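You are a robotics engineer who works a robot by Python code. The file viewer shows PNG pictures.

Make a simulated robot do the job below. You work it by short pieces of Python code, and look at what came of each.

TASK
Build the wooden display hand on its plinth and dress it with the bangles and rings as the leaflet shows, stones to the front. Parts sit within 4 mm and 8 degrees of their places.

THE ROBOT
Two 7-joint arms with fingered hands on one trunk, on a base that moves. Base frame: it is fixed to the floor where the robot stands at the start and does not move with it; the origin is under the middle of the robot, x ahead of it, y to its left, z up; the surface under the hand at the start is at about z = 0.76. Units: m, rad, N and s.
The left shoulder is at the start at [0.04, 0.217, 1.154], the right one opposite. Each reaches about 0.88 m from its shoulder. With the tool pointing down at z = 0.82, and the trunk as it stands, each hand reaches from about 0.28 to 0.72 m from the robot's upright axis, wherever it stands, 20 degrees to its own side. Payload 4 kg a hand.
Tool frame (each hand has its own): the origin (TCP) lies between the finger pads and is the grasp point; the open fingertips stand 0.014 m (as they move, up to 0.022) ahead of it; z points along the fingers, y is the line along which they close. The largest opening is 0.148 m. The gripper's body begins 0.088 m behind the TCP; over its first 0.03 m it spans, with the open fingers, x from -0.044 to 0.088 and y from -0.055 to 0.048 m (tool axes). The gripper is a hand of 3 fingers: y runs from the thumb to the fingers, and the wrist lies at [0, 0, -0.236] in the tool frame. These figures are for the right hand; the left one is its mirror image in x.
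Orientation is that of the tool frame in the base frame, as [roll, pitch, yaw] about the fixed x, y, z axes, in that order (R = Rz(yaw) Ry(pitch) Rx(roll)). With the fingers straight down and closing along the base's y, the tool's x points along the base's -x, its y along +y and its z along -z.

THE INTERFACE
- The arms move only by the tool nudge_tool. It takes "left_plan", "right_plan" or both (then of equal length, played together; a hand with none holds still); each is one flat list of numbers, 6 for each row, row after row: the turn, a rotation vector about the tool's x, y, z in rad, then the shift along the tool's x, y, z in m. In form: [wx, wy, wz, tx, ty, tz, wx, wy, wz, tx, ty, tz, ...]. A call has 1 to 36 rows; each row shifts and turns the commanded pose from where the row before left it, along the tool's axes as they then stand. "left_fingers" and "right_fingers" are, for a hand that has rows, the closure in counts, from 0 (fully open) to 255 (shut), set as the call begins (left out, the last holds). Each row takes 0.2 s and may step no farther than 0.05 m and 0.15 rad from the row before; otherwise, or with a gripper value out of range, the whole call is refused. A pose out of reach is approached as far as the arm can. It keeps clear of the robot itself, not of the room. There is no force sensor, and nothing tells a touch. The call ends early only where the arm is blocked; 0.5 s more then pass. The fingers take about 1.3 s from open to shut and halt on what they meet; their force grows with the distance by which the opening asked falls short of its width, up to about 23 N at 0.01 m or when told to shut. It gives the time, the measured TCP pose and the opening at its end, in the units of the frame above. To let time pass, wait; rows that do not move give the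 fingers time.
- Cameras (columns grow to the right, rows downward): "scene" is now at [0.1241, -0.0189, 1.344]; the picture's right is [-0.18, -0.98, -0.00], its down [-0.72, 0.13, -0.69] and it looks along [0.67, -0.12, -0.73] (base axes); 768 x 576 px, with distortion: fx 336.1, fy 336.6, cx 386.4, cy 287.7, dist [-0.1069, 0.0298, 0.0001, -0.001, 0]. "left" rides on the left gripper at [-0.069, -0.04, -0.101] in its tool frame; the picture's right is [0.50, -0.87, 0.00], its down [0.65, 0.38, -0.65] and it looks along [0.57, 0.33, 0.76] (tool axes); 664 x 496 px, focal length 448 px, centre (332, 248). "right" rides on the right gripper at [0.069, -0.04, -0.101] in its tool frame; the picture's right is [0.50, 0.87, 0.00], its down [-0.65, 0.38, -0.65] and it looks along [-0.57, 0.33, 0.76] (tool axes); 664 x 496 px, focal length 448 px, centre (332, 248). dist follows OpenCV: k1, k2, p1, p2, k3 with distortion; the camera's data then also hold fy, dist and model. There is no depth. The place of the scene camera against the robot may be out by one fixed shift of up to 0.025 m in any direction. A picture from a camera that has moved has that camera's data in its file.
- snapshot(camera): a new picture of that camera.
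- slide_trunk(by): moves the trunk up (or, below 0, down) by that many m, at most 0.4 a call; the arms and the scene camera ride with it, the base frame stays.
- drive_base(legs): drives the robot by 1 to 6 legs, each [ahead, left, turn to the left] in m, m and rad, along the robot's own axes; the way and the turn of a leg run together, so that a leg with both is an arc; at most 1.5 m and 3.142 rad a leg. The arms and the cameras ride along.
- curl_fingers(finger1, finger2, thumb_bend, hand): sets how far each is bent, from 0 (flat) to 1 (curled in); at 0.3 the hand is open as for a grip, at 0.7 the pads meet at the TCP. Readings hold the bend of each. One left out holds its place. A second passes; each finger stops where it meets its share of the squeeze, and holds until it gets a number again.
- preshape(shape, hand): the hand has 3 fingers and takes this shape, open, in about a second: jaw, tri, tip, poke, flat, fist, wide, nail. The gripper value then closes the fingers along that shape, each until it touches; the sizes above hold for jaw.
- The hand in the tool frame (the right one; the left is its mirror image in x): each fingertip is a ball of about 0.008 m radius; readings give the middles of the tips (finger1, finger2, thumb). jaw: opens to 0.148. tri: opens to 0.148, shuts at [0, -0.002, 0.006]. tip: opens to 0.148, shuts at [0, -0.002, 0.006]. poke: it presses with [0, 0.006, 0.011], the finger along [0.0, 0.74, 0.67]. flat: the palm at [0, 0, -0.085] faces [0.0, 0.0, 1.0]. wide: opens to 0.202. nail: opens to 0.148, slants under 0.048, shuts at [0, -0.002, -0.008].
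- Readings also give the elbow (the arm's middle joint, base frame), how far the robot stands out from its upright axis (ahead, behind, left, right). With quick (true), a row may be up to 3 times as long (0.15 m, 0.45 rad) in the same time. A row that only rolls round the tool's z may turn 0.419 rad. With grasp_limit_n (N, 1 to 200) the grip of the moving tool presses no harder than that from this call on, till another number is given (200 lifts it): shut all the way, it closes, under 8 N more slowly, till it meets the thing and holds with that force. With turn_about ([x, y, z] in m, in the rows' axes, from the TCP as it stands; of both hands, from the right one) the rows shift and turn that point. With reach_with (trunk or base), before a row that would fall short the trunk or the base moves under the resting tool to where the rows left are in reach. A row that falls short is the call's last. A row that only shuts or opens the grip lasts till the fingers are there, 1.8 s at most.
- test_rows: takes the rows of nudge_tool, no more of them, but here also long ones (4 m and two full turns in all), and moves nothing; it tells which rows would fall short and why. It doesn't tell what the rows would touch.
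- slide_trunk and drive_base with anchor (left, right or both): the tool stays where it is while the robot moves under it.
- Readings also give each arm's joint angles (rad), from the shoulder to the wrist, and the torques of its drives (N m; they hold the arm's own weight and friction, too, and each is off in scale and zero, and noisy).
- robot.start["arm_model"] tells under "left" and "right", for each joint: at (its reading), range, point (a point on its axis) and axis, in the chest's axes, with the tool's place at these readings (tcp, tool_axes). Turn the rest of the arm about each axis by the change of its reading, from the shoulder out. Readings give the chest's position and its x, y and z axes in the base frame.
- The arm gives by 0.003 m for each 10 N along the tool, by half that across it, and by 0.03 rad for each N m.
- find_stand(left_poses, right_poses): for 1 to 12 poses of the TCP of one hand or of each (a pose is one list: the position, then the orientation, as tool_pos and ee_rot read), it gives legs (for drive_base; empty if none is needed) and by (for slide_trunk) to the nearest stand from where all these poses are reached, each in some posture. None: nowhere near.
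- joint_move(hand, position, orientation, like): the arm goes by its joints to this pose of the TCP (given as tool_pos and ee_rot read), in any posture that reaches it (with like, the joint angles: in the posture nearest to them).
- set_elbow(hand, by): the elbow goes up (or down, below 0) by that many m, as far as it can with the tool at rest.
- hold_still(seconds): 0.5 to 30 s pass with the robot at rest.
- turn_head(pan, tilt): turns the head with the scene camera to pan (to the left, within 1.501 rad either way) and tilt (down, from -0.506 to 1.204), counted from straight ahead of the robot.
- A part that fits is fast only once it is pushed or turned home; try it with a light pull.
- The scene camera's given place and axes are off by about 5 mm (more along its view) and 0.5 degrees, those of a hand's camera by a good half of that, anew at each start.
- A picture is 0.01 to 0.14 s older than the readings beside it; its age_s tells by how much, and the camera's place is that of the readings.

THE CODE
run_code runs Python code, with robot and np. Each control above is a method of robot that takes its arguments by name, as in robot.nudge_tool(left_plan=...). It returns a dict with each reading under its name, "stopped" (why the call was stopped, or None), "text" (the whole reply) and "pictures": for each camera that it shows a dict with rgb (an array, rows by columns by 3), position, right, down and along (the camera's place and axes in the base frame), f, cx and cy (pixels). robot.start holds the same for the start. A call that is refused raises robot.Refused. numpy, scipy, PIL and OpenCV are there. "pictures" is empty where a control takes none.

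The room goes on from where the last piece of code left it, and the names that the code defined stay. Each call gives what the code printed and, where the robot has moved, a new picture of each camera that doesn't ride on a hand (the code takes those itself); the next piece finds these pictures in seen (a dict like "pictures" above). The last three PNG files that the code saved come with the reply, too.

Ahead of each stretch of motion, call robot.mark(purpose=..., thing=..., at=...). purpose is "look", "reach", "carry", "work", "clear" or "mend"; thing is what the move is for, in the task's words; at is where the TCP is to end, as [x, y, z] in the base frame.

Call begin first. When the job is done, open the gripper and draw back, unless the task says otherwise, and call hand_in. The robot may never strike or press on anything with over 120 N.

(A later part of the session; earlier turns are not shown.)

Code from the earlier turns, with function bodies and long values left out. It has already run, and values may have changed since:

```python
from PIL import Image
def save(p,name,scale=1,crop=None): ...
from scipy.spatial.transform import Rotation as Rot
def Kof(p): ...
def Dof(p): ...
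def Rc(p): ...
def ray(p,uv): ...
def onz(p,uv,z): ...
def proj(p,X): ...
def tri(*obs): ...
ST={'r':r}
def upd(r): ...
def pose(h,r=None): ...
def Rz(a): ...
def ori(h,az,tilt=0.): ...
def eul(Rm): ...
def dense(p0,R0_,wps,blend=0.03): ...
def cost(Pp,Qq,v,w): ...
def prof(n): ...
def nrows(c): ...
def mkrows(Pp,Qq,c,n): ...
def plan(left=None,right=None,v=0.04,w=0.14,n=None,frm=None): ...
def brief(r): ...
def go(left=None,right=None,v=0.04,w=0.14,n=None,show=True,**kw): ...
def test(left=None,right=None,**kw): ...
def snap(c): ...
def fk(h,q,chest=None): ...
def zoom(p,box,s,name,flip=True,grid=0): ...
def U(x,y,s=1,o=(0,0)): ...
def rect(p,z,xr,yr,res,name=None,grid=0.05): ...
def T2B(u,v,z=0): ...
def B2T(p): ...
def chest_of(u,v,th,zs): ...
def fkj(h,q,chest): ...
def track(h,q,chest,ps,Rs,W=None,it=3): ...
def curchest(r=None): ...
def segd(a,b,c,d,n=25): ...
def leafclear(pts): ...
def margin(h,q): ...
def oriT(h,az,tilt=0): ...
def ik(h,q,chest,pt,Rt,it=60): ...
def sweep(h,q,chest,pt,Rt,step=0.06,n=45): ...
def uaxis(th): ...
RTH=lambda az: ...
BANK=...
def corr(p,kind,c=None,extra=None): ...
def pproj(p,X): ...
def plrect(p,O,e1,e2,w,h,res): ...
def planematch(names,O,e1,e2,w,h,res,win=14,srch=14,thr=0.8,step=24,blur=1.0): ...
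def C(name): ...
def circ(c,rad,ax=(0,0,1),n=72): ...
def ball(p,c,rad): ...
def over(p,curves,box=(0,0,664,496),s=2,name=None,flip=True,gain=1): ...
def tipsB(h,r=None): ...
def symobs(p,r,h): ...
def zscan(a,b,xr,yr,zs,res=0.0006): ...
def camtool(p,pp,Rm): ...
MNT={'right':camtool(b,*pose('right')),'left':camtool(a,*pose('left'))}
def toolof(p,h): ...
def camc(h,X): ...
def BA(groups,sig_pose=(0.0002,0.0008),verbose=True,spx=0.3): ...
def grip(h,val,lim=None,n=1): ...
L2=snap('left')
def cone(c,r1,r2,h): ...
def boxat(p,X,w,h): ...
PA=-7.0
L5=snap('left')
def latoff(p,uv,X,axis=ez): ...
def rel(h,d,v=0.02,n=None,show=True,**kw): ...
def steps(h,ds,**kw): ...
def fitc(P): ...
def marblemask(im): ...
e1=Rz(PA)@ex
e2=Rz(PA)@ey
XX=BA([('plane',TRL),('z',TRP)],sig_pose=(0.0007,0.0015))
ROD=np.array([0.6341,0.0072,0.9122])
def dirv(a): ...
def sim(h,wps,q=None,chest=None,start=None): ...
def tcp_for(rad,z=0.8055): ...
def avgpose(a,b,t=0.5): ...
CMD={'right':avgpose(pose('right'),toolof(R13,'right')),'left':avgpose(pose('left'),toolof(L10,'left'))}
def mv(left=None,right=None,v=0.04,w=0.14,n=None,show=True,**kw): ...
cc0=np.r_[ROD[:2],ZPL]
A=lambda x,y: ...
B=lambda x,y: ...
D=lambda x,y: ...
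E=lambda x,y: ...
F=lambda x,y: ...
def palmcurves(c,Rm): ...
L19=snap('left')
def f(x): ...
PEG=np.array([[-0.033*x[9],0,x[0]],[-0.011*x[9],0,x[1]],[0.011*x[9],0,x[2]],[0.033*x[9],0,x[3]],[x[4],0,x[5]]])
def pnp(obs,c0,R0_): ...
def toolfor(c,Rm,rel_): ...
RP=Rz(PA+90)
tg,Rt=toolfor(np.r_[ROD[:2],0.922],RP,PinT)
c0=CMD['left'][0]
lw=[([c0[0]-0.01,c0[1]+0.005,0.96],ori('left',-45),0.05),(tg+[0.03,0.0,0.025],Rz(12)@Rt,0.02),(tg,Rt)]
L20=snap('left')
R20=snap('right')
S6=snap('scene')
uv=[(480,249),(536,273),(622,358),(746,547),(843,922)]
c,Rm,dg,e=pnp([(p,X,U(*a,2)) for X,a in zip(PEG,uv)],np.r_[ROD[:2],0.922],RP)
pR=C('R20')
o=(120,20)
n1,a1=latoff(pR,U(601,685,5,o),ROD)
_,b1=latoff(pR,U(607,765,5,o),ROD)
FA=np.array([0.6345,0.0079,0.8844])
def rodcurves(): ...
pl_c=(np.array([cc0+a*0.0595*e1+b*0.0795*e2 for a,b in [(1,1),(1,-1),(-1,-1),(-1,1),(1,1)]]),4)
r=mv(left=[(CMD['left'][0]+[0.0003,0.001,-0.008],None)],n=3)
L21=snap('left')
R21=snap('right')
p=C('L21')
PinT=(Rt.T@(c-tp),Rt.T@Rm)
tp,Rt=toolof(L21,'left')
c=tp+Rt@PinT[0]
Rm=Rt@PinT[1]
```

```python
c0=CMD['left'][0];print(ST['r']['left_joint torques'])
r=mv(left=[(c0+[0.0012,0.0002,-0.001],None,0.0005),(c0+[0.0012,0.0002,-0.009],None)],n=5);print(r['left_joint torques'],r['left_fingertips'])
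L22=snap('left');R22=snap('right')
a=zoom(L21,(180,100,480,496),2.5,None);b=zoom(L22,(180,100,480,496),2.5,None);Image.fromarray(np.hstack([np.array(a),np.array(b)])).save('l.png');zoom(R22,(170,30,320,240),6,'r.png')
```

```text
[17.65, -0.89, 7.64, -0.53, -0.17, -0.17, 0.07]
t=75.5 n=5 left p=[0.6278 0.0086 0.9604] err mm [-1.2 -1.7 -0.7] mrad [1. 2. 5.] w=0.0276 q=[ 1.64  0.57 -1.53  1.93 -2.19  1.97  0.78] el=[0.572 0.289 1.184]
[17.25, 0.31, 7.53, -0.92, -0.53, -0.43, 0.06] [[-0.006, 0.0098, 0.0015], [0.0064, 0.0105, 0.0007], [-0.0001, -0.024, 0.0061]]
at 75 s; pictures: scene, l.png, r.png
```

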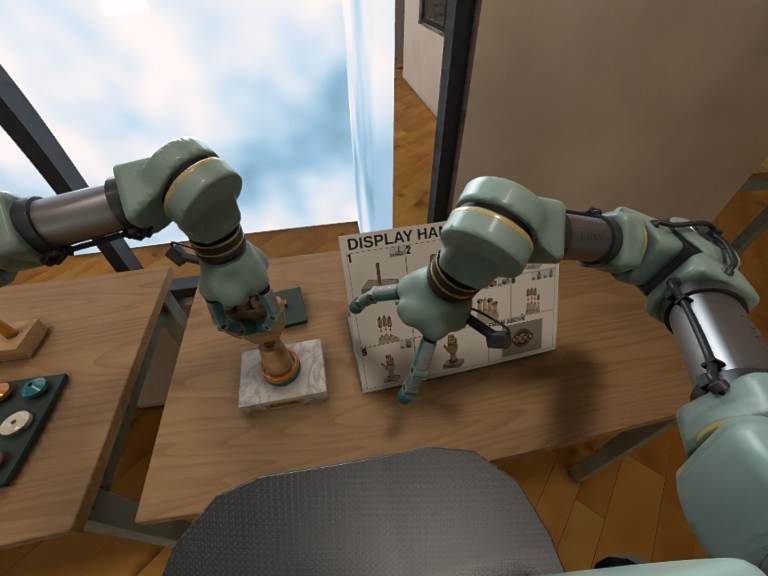

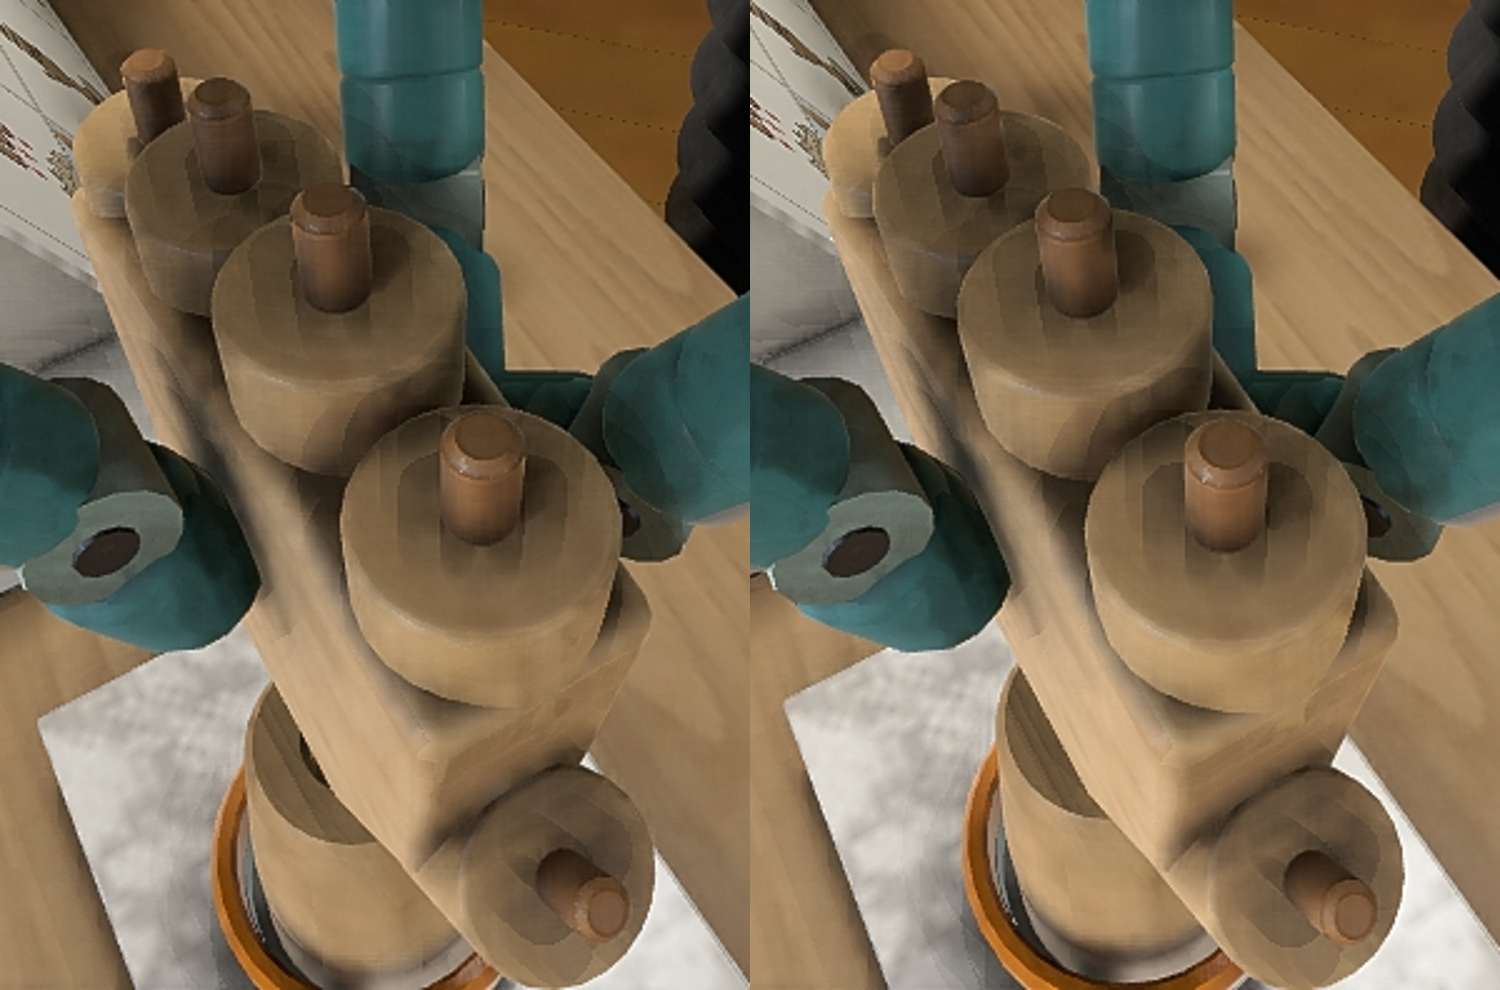

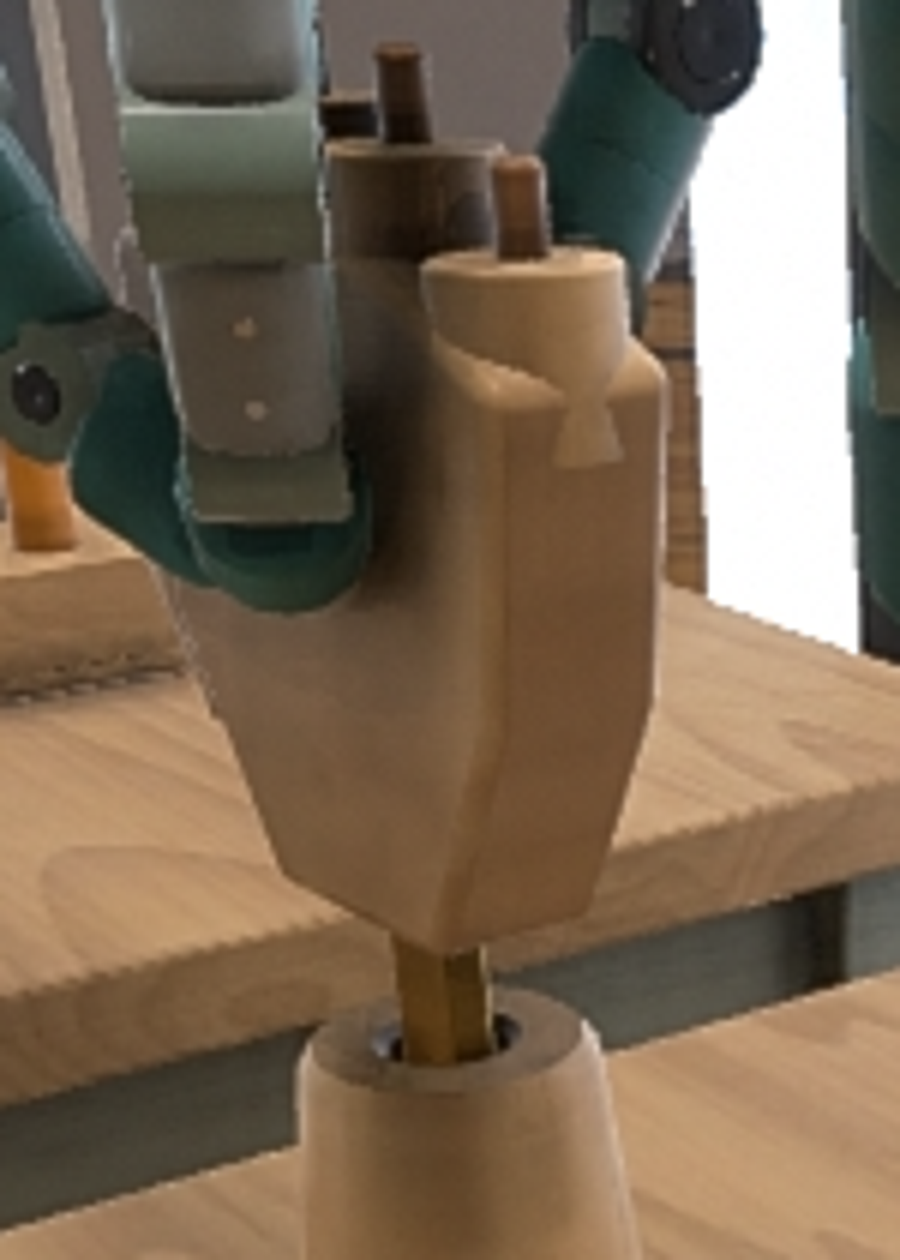

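```python
r=mv(left=[(CMD['left'][0]+[0,0,-0.021],None)],v=0.005);print(r['left_joint torques'],r['left_fingertips'])
L23=snap('left');R23=snap('right')
a=zoom(L22,(180,100,480,496),2.5,None);b=zoom(L23,(180,100,480,496),2.5,None);Image.fromarray(np.hstack([np.array(a),np.array(b)])).save('l.png');zoom(R23,(170,50,320,260),6,'r.png')
```

```text
t=76.8 n=6 left p=[0.6274 0.0087 0.9424] err mm [-1.6 -1.6  2.3] mrad [-2. -1.  5.] w=0.0276 q=[ 1.61  0.57 -1.54  1.94 -2.22  1.94  0.8 ] el=[0.57  0.287 1.171]
[16.58, -0.73, 6.67, -0.46, -0.83, -0.59, 0.1] [[-0.006, 0.0098, 0.0015], [0.0064, 0.0105, 0.0007], [-0.0001, -0.024, 0.0061]]
at 77 s; pictures: scene, l.png, r.png
```

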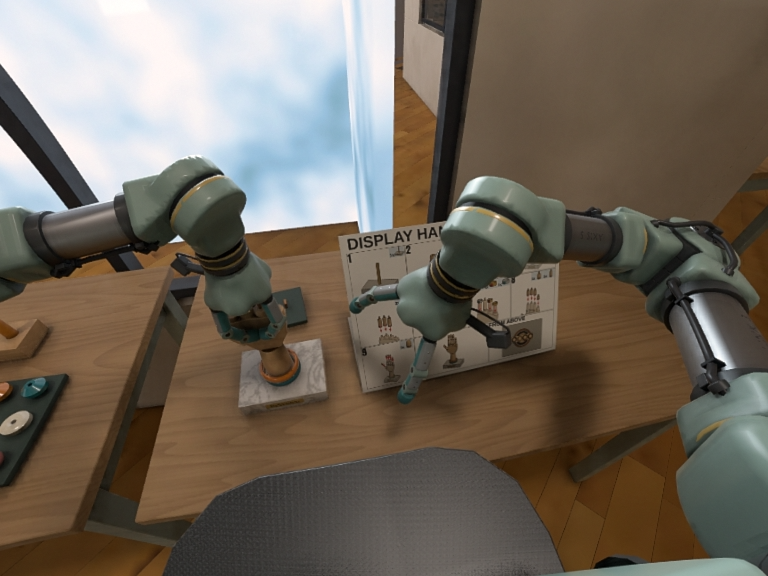

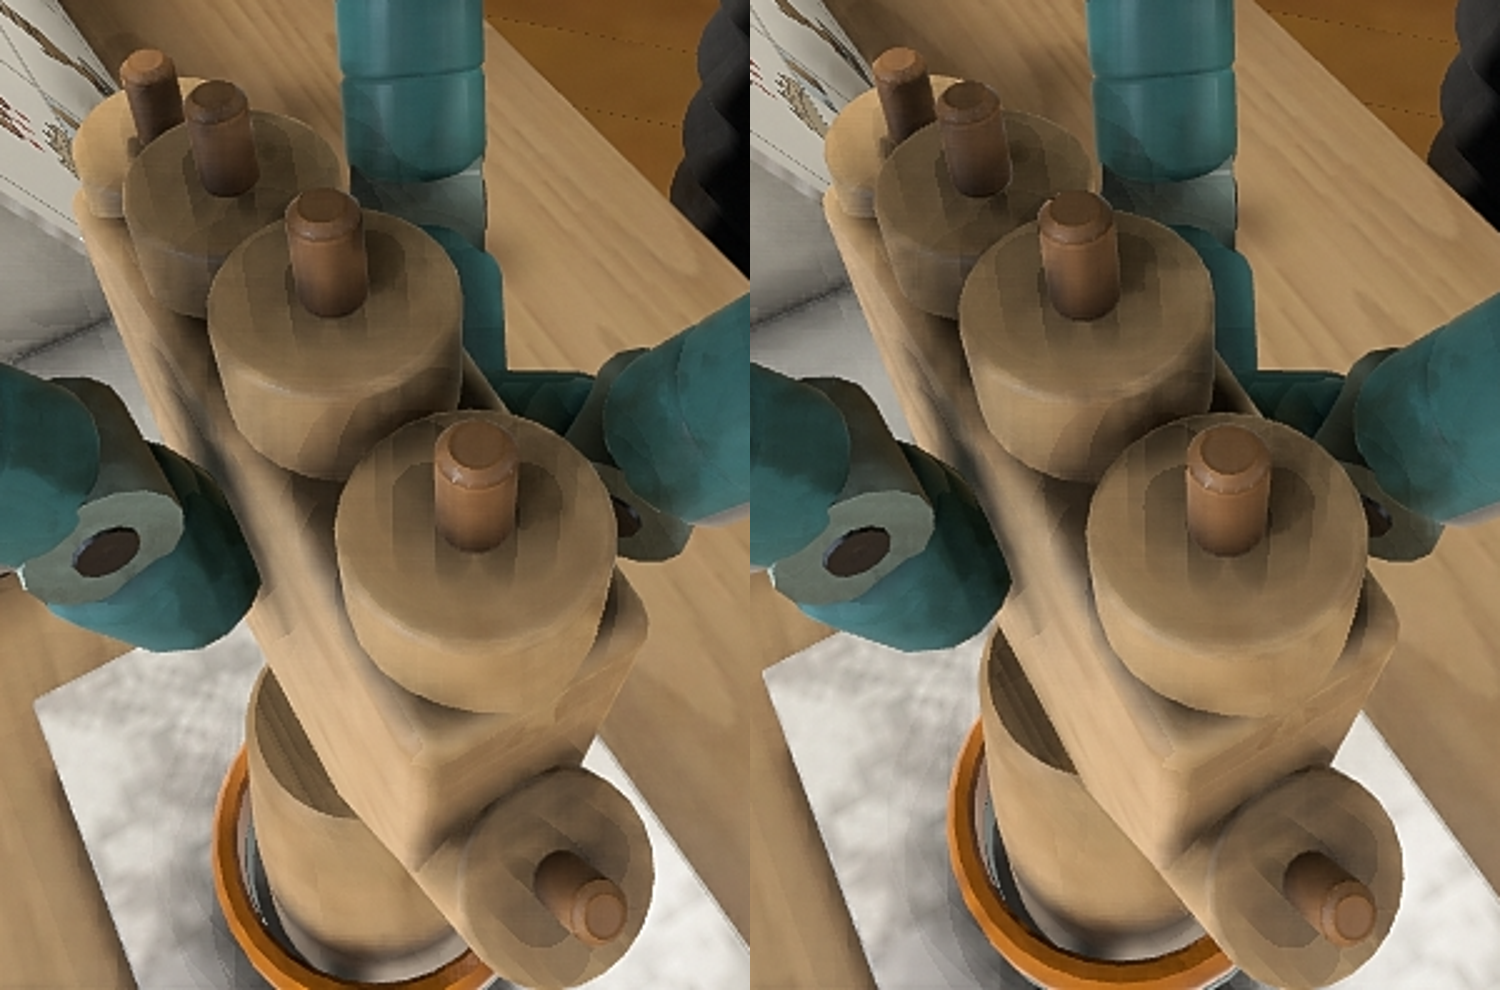

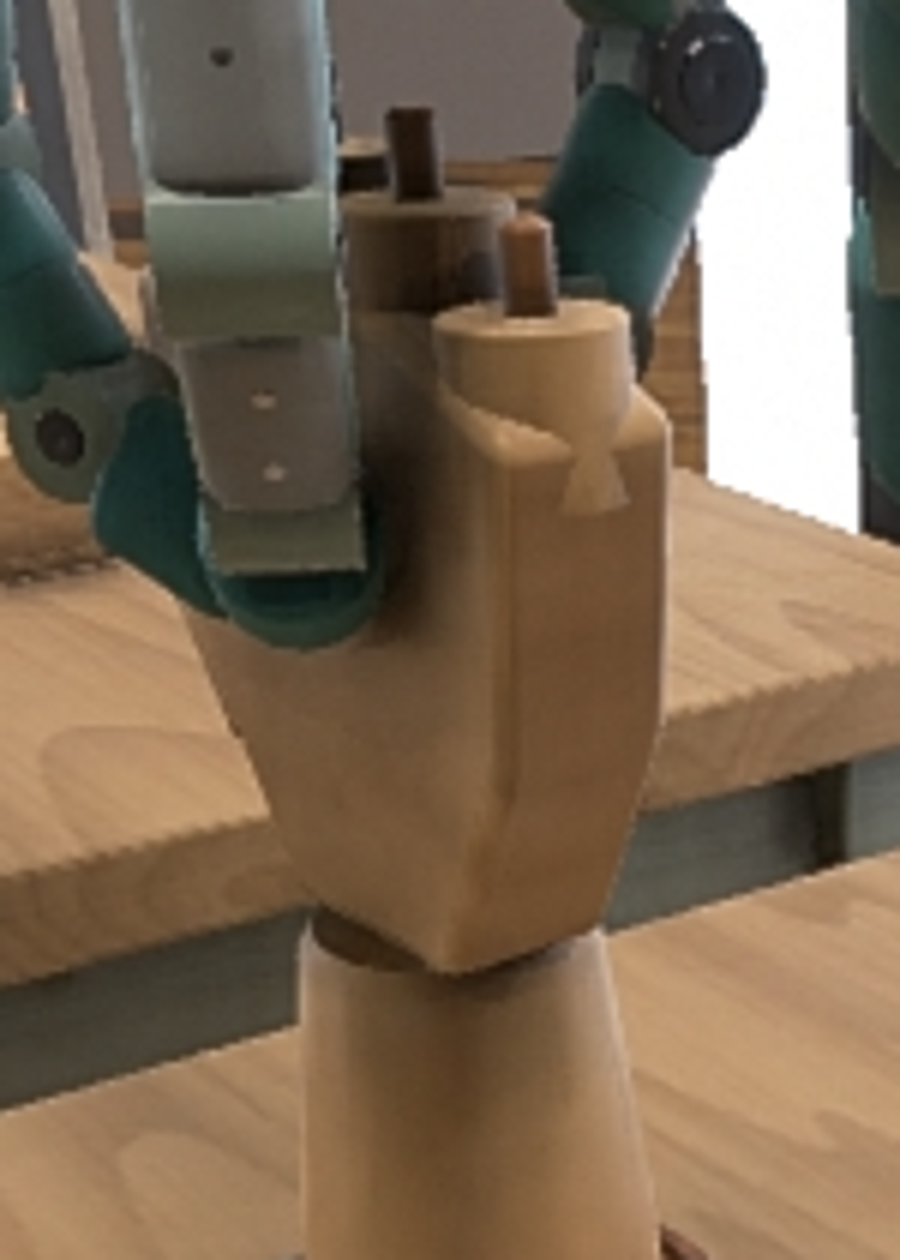

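```python
robot.mark(purpose="clear", thing="palm", at=[0.627,0.009,1.03])
r=grip('left',60,200)
L24=snap('left');R24=snap('right');BANK.update(L24=('left',L24),R24=('right',R24));TOOL={'L24':pose('left'),'R24':pose('right')}
zoom(L24,(0,0,664,496),2,'l.png');zoom(R24,(170,50,320,260),6,'r.png')
```

```text
t 78.5 None left p [0.6283, 0.0096, 0.9413] w 0.1128 [[-0.0546, 0.0323, 0.0065], [0.0557, 0.0323, 0.0056], [-0.0006, -0.0635, 0.0059]]
at 79 s; pictures: scene, l.png, r.png
```

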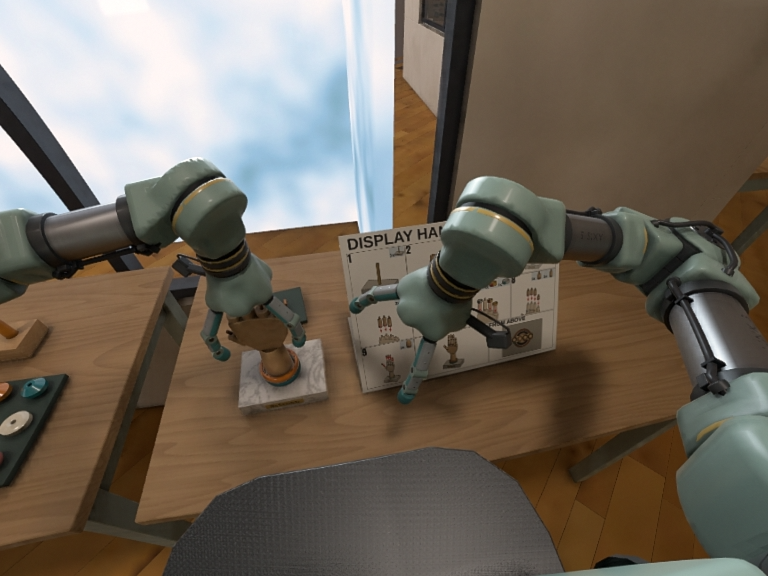

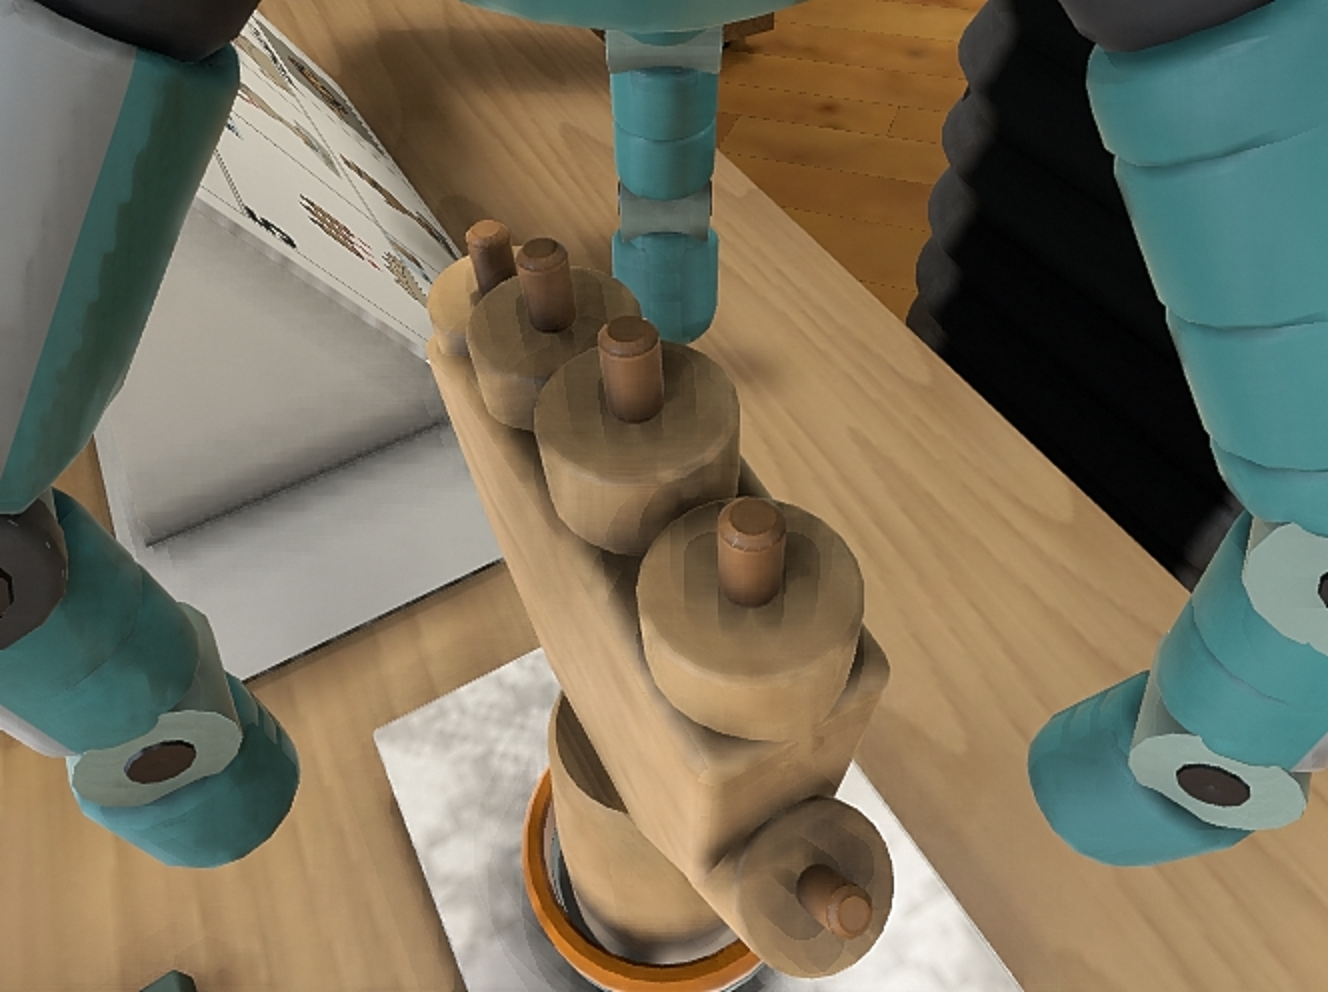

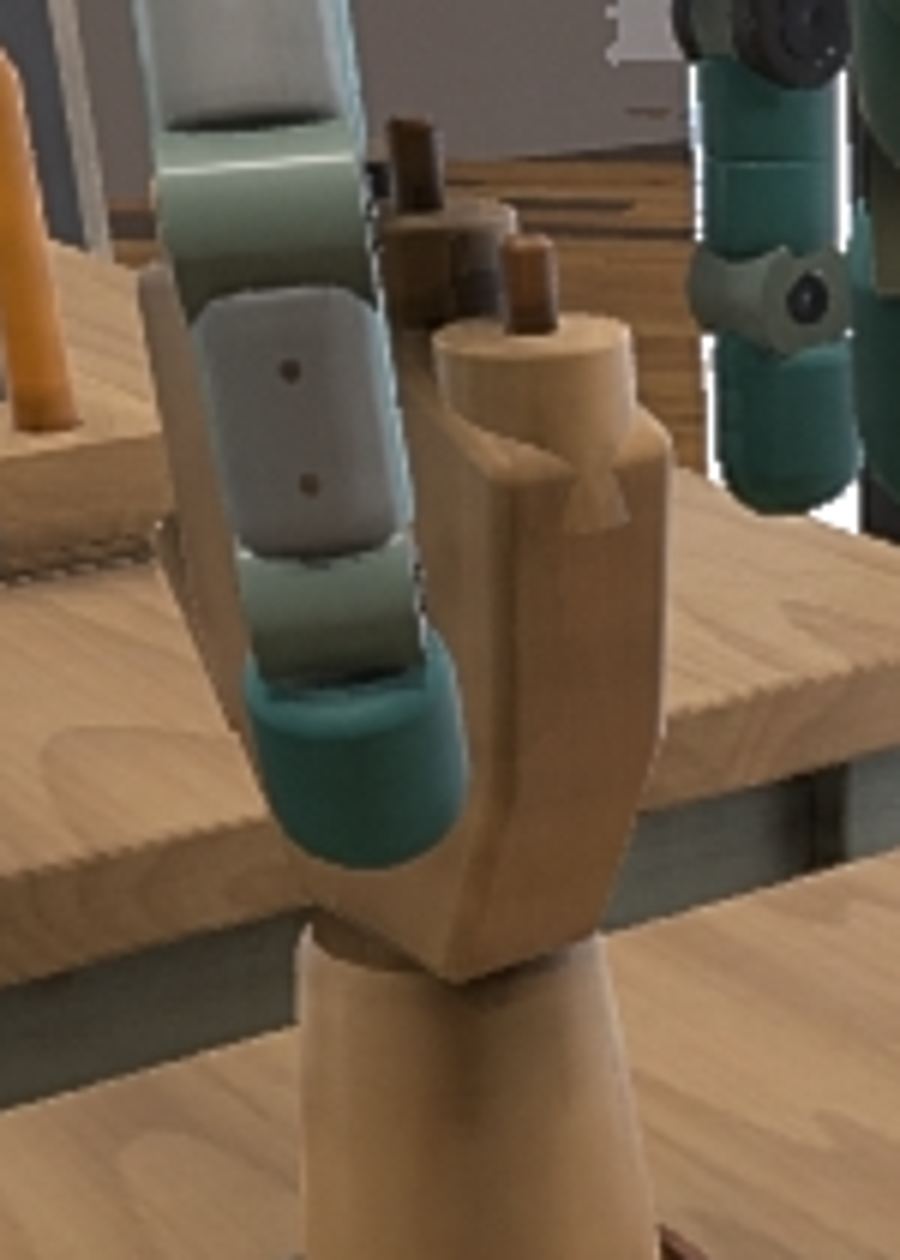

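```python
def camfrom(p,h,tp,Rt):
    q=dict(p);q['position']=tp+Rt@MNT[h][0];Rm=Rt@Rot.from_rotvec(MNT[h][1]).as_matrix();q['right'],q['down'],q['along']=Rm.T;return q
uv=[(487,230),(541,248),(628,327),(751,517),(852,914)]
for p in (C('L24'),corr(camfrom(L24,'left',*pose('left')),'left')):
    c,Rm,dg,e=pnp([(p,X,U(*a,2)) for X,a in zip(PEG,uv)],FA,RP);print(c-FA,dg,e)
zoom(L2,(270,60,490,225),8,'a.png');zoom(L5,(175,55,425,230),7,'b.png')
```

```text
[-0.0005  0.0022  0.0007] [ 0.697  -0.2333 -0.6562] 0.3060785778769173
[-0.0003  0.0009  0.0037] [ 0.6259 -0.2112 -0.4737] 0.3060785314259533
at 79 s; pictures: a.png, b.png
```

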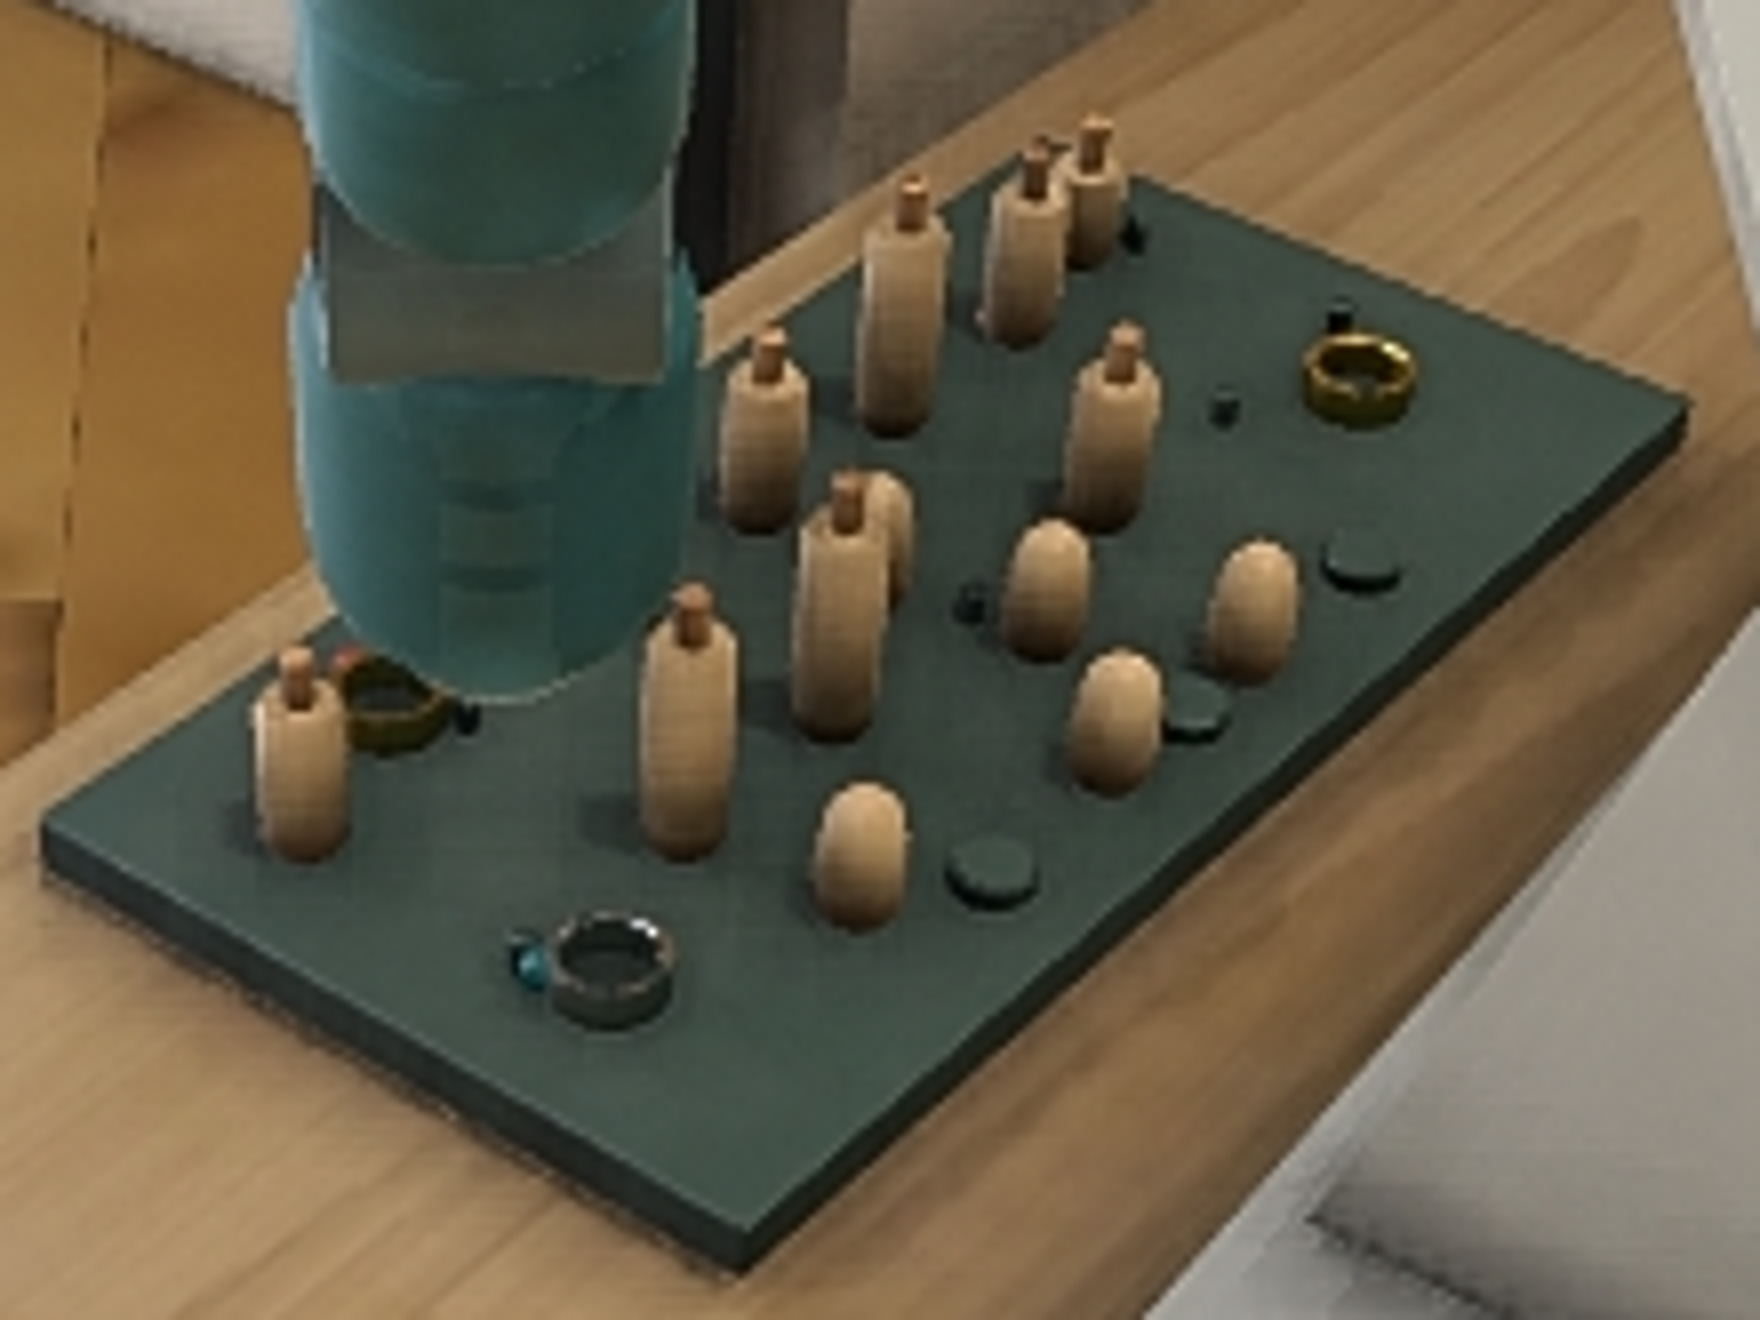

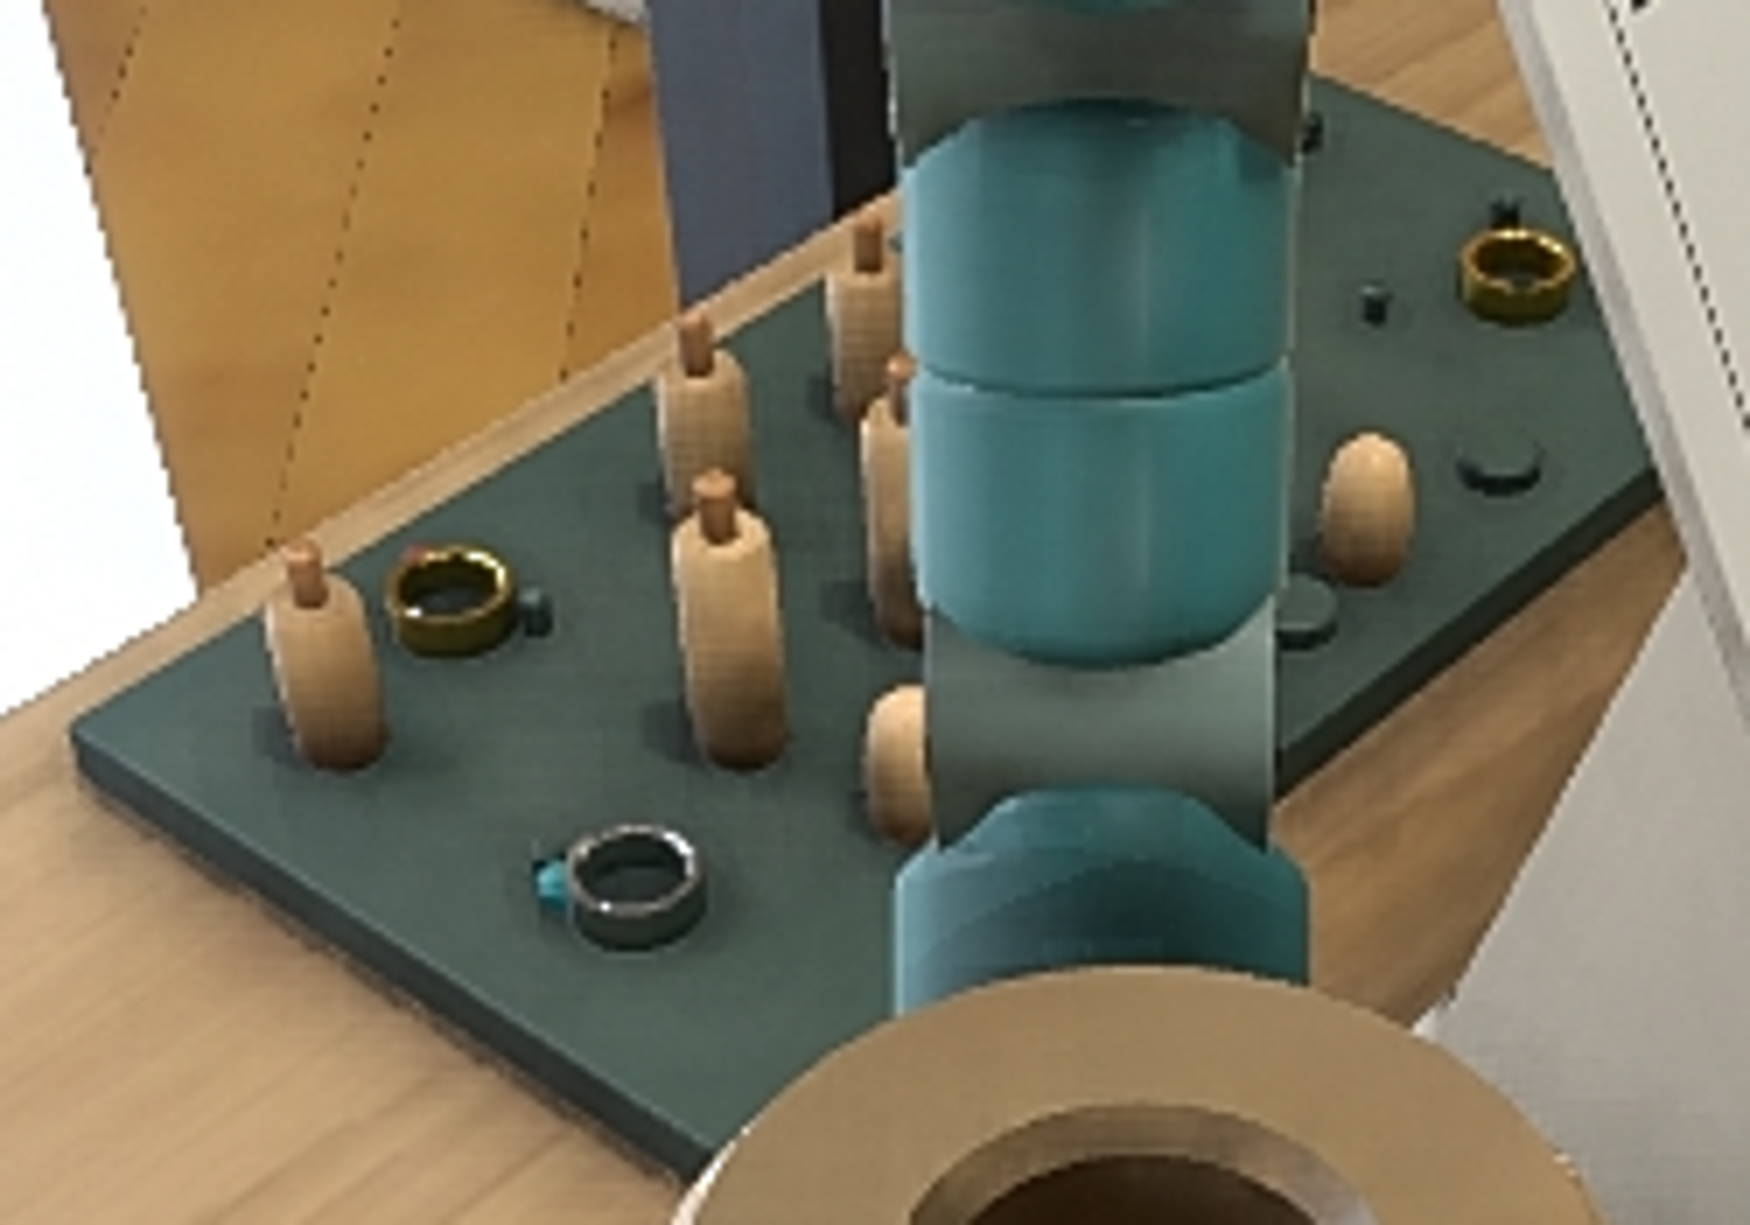

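```python
A2=lambda x,y:(C('L2b'),U(x,y,8,(270,60)));A5=lambda x,y:(C('L5'),U(x,y,7,(175,55)));A1=lambda x,y:(C('L1'),U(x,y,9,(280,10)))
print('corner',tri(A2(42,825),A5(72,735),A1(110,665),(C('L16'),U(846,329,2))),tri(A2(745,1232),(C('L7'),U(550,218,2)),(C('L12'),U(427,203,2))))
print('medA',tri(A2(296,660),A5(302,552),(C('L16'),U(984,292,2)),(C('L7'),U(392,21,2))))
print('long2',tri(A2(692,597),A5(714,485),A1(708,462)))
print('long1',tri(A2(847,483),A1(874,395)))
print('long3',tri(A2(913,186),A1(1018,167)))
print('med3',tri(A2(770,338),A1(853,290),A5(868,222)))
print('med1',tri(A2(1126,333),A1(1193,316)))
print('med2',tri(A2(1038,155),A1(1160,168)))
print('short',tri(A2(1096,124),A1(1241,158)))
print('med4',tri(A5(695,318),A1(708,398)))
for n,a,b in [('tipA',(866,795),(840,672)),('tipB',(1124,660),(1120,592)),('tipC',(1262,548),(1284,520)),('tipD',(1054,528),(1090,486)),('tipE',(884,480),(940,436))]: print(n,tri(A2(*a),A1(*b)))
print('silver',tri(A2(612,955),A5(636,868),(C('L16'),U(1082,479,2))),'stone',tri(A2(532,968),A5(552,885),(C('L16'),U(1041,472,2))))
print('red',tri(A5(449,585),(C('L16'),U(1023,320,2))),'stone',tri(A5(414,555),(C('L16'),U(1007,305,2)),A2(345,660)))
print('gold',onz(*A2(1360,366),0.778),onz(*A5(1516,258),0.778))
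```

```text
corner (array([ 0.9539, -0.2018,  0.7709]), [0.0003, 0.0008, 0.0007, 0.0012]) (array([ 0.7986, -0.1758,  0.7711]), [0.0008, 0.0015, 0.001])
medA (array([ 0.9095, -0.2195,  0.8116]), [0.0003, 0.0006, 0.0006, 0.0004])
long2 (array([ 0.8523, -0.2534,  0.8239]), [0.0008, 0.0006, 0.0014])
long1 (array([ 0.8465, -0.297 ,  0.8222]), [0.0002, 0.0002])
long3 (array([ 0.8785, -0.3873,  0.8242]), [0.0002, 0.0002])
med3 (array([ 0.8853, -0.3441,  0.813 ]), [0.0002, 0.0003, 0.0004])
med1 (array([ 0.8298, -0.3791,  0.8125]), [0.0001, 0.0001])
med2 (array([ 0.8704, -0.4279,  0.8131]), [0.0001, 0.0001])
short (array([ 0.8723, -0.463 ,  0.8028]), [0.0001, 0.0001])
med4 (array([ 0.9273, -0.3504,  0.7772]), [0.0026, 0.0026])
tipA (array([ 0.8181, -0.2517,  0.7975]), [0.0001, 0.0001])
tipB (array([ 0.7966, -0.3088,  0.7966]), [0.0001, 0.0001])
tipC (array([ 0.7893, -0.3532,  0.7954]), [0.0002, 0.0002])
tipD (array([ 0.8238, -0.3389,  0.7962]), [0.0001, 0.0001])
tipE (array([ 0.8569, -0.3362,  0.7965]), [0.0003, 0.0003])
silver (array([ 0.8454, -0.2141,  0.7786]), [0.0003, 0.0004, 0.0006]) stone (array([ 0.8555, -0.2055,  0.7775]), [0.0003, 0.0002, 0.0004])
red (array([ 0.9154, -0.2569,  0.78  ]), [0.0, 0.0]) stone (array([ 0.9286, -0.2631,  0.7767]), [0.0006, 0.0005, 0.0002])
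gold [ 0.8038 -0.4461  0.778 ] [ 0.8047 -0.4468  0.778 ]
at 79 s; pictures: none, as the robot has not moved
```

```python
print(onz(*A5(695,318),0.813),onz(*A1(708,398),0.813))
def onplane(p,uv,O,n):
    o,d=ray(p,uv);return o+d*((O-o)@n)/(d@n)
Xl=XX[0];c=Xl.mean(0);nrm=np.linalg.svd(Xl-c)[2][2];nrm*=np.sign(nrm[2])
LT0=onplane(C('R0'),(378/1.5,717/1.5),c,nrm);LT1=onplane(C('R1'),U(1346,75,2.5),c,nrm);print(LT0,LT1,nrm,onplane(C('L2b'),U(954,85,2),c,nrm))
r0=robot.start
def caps(p,h,r):
    pts=fkj(h,r[h+'_joint angles'],curchest(r))[2];tp,Rt=pose(h,r);W=tp-0.236*Rt[:,2];El=np.array(r[h+'_elbow'])
    out=[(ball(p,W+(El-W)*t,0.05),0) for t in (0,0.25,0.5,0.75,1)]+[(ball(p,W+Rt[:,2]*t,0.05),1) for t in (0.06,0.13)]
    return out
a=over(C('S1'),caps(C('S1'),'right',r0),(100,0,560,380),2,flip=False);b=over(C('S2'),caps(C('S2'),'left',r0),(308,40,768,420),2,flip=False)
Image.fromarray(np.hstack([a,b])).save('a.png')
```

```text
[ 0.8931 -0.3035  0.813 ] [ 0.8804 -0.2919  0.813 ]
[ 0.7018 -0.1463  1.0223] [ 0.6543 -0.5632  1.0238] [-0.86    0.0997  0.5004] [ 0.7029 -0.1435  1.0236]
at 79 s; pictures: a.png
```

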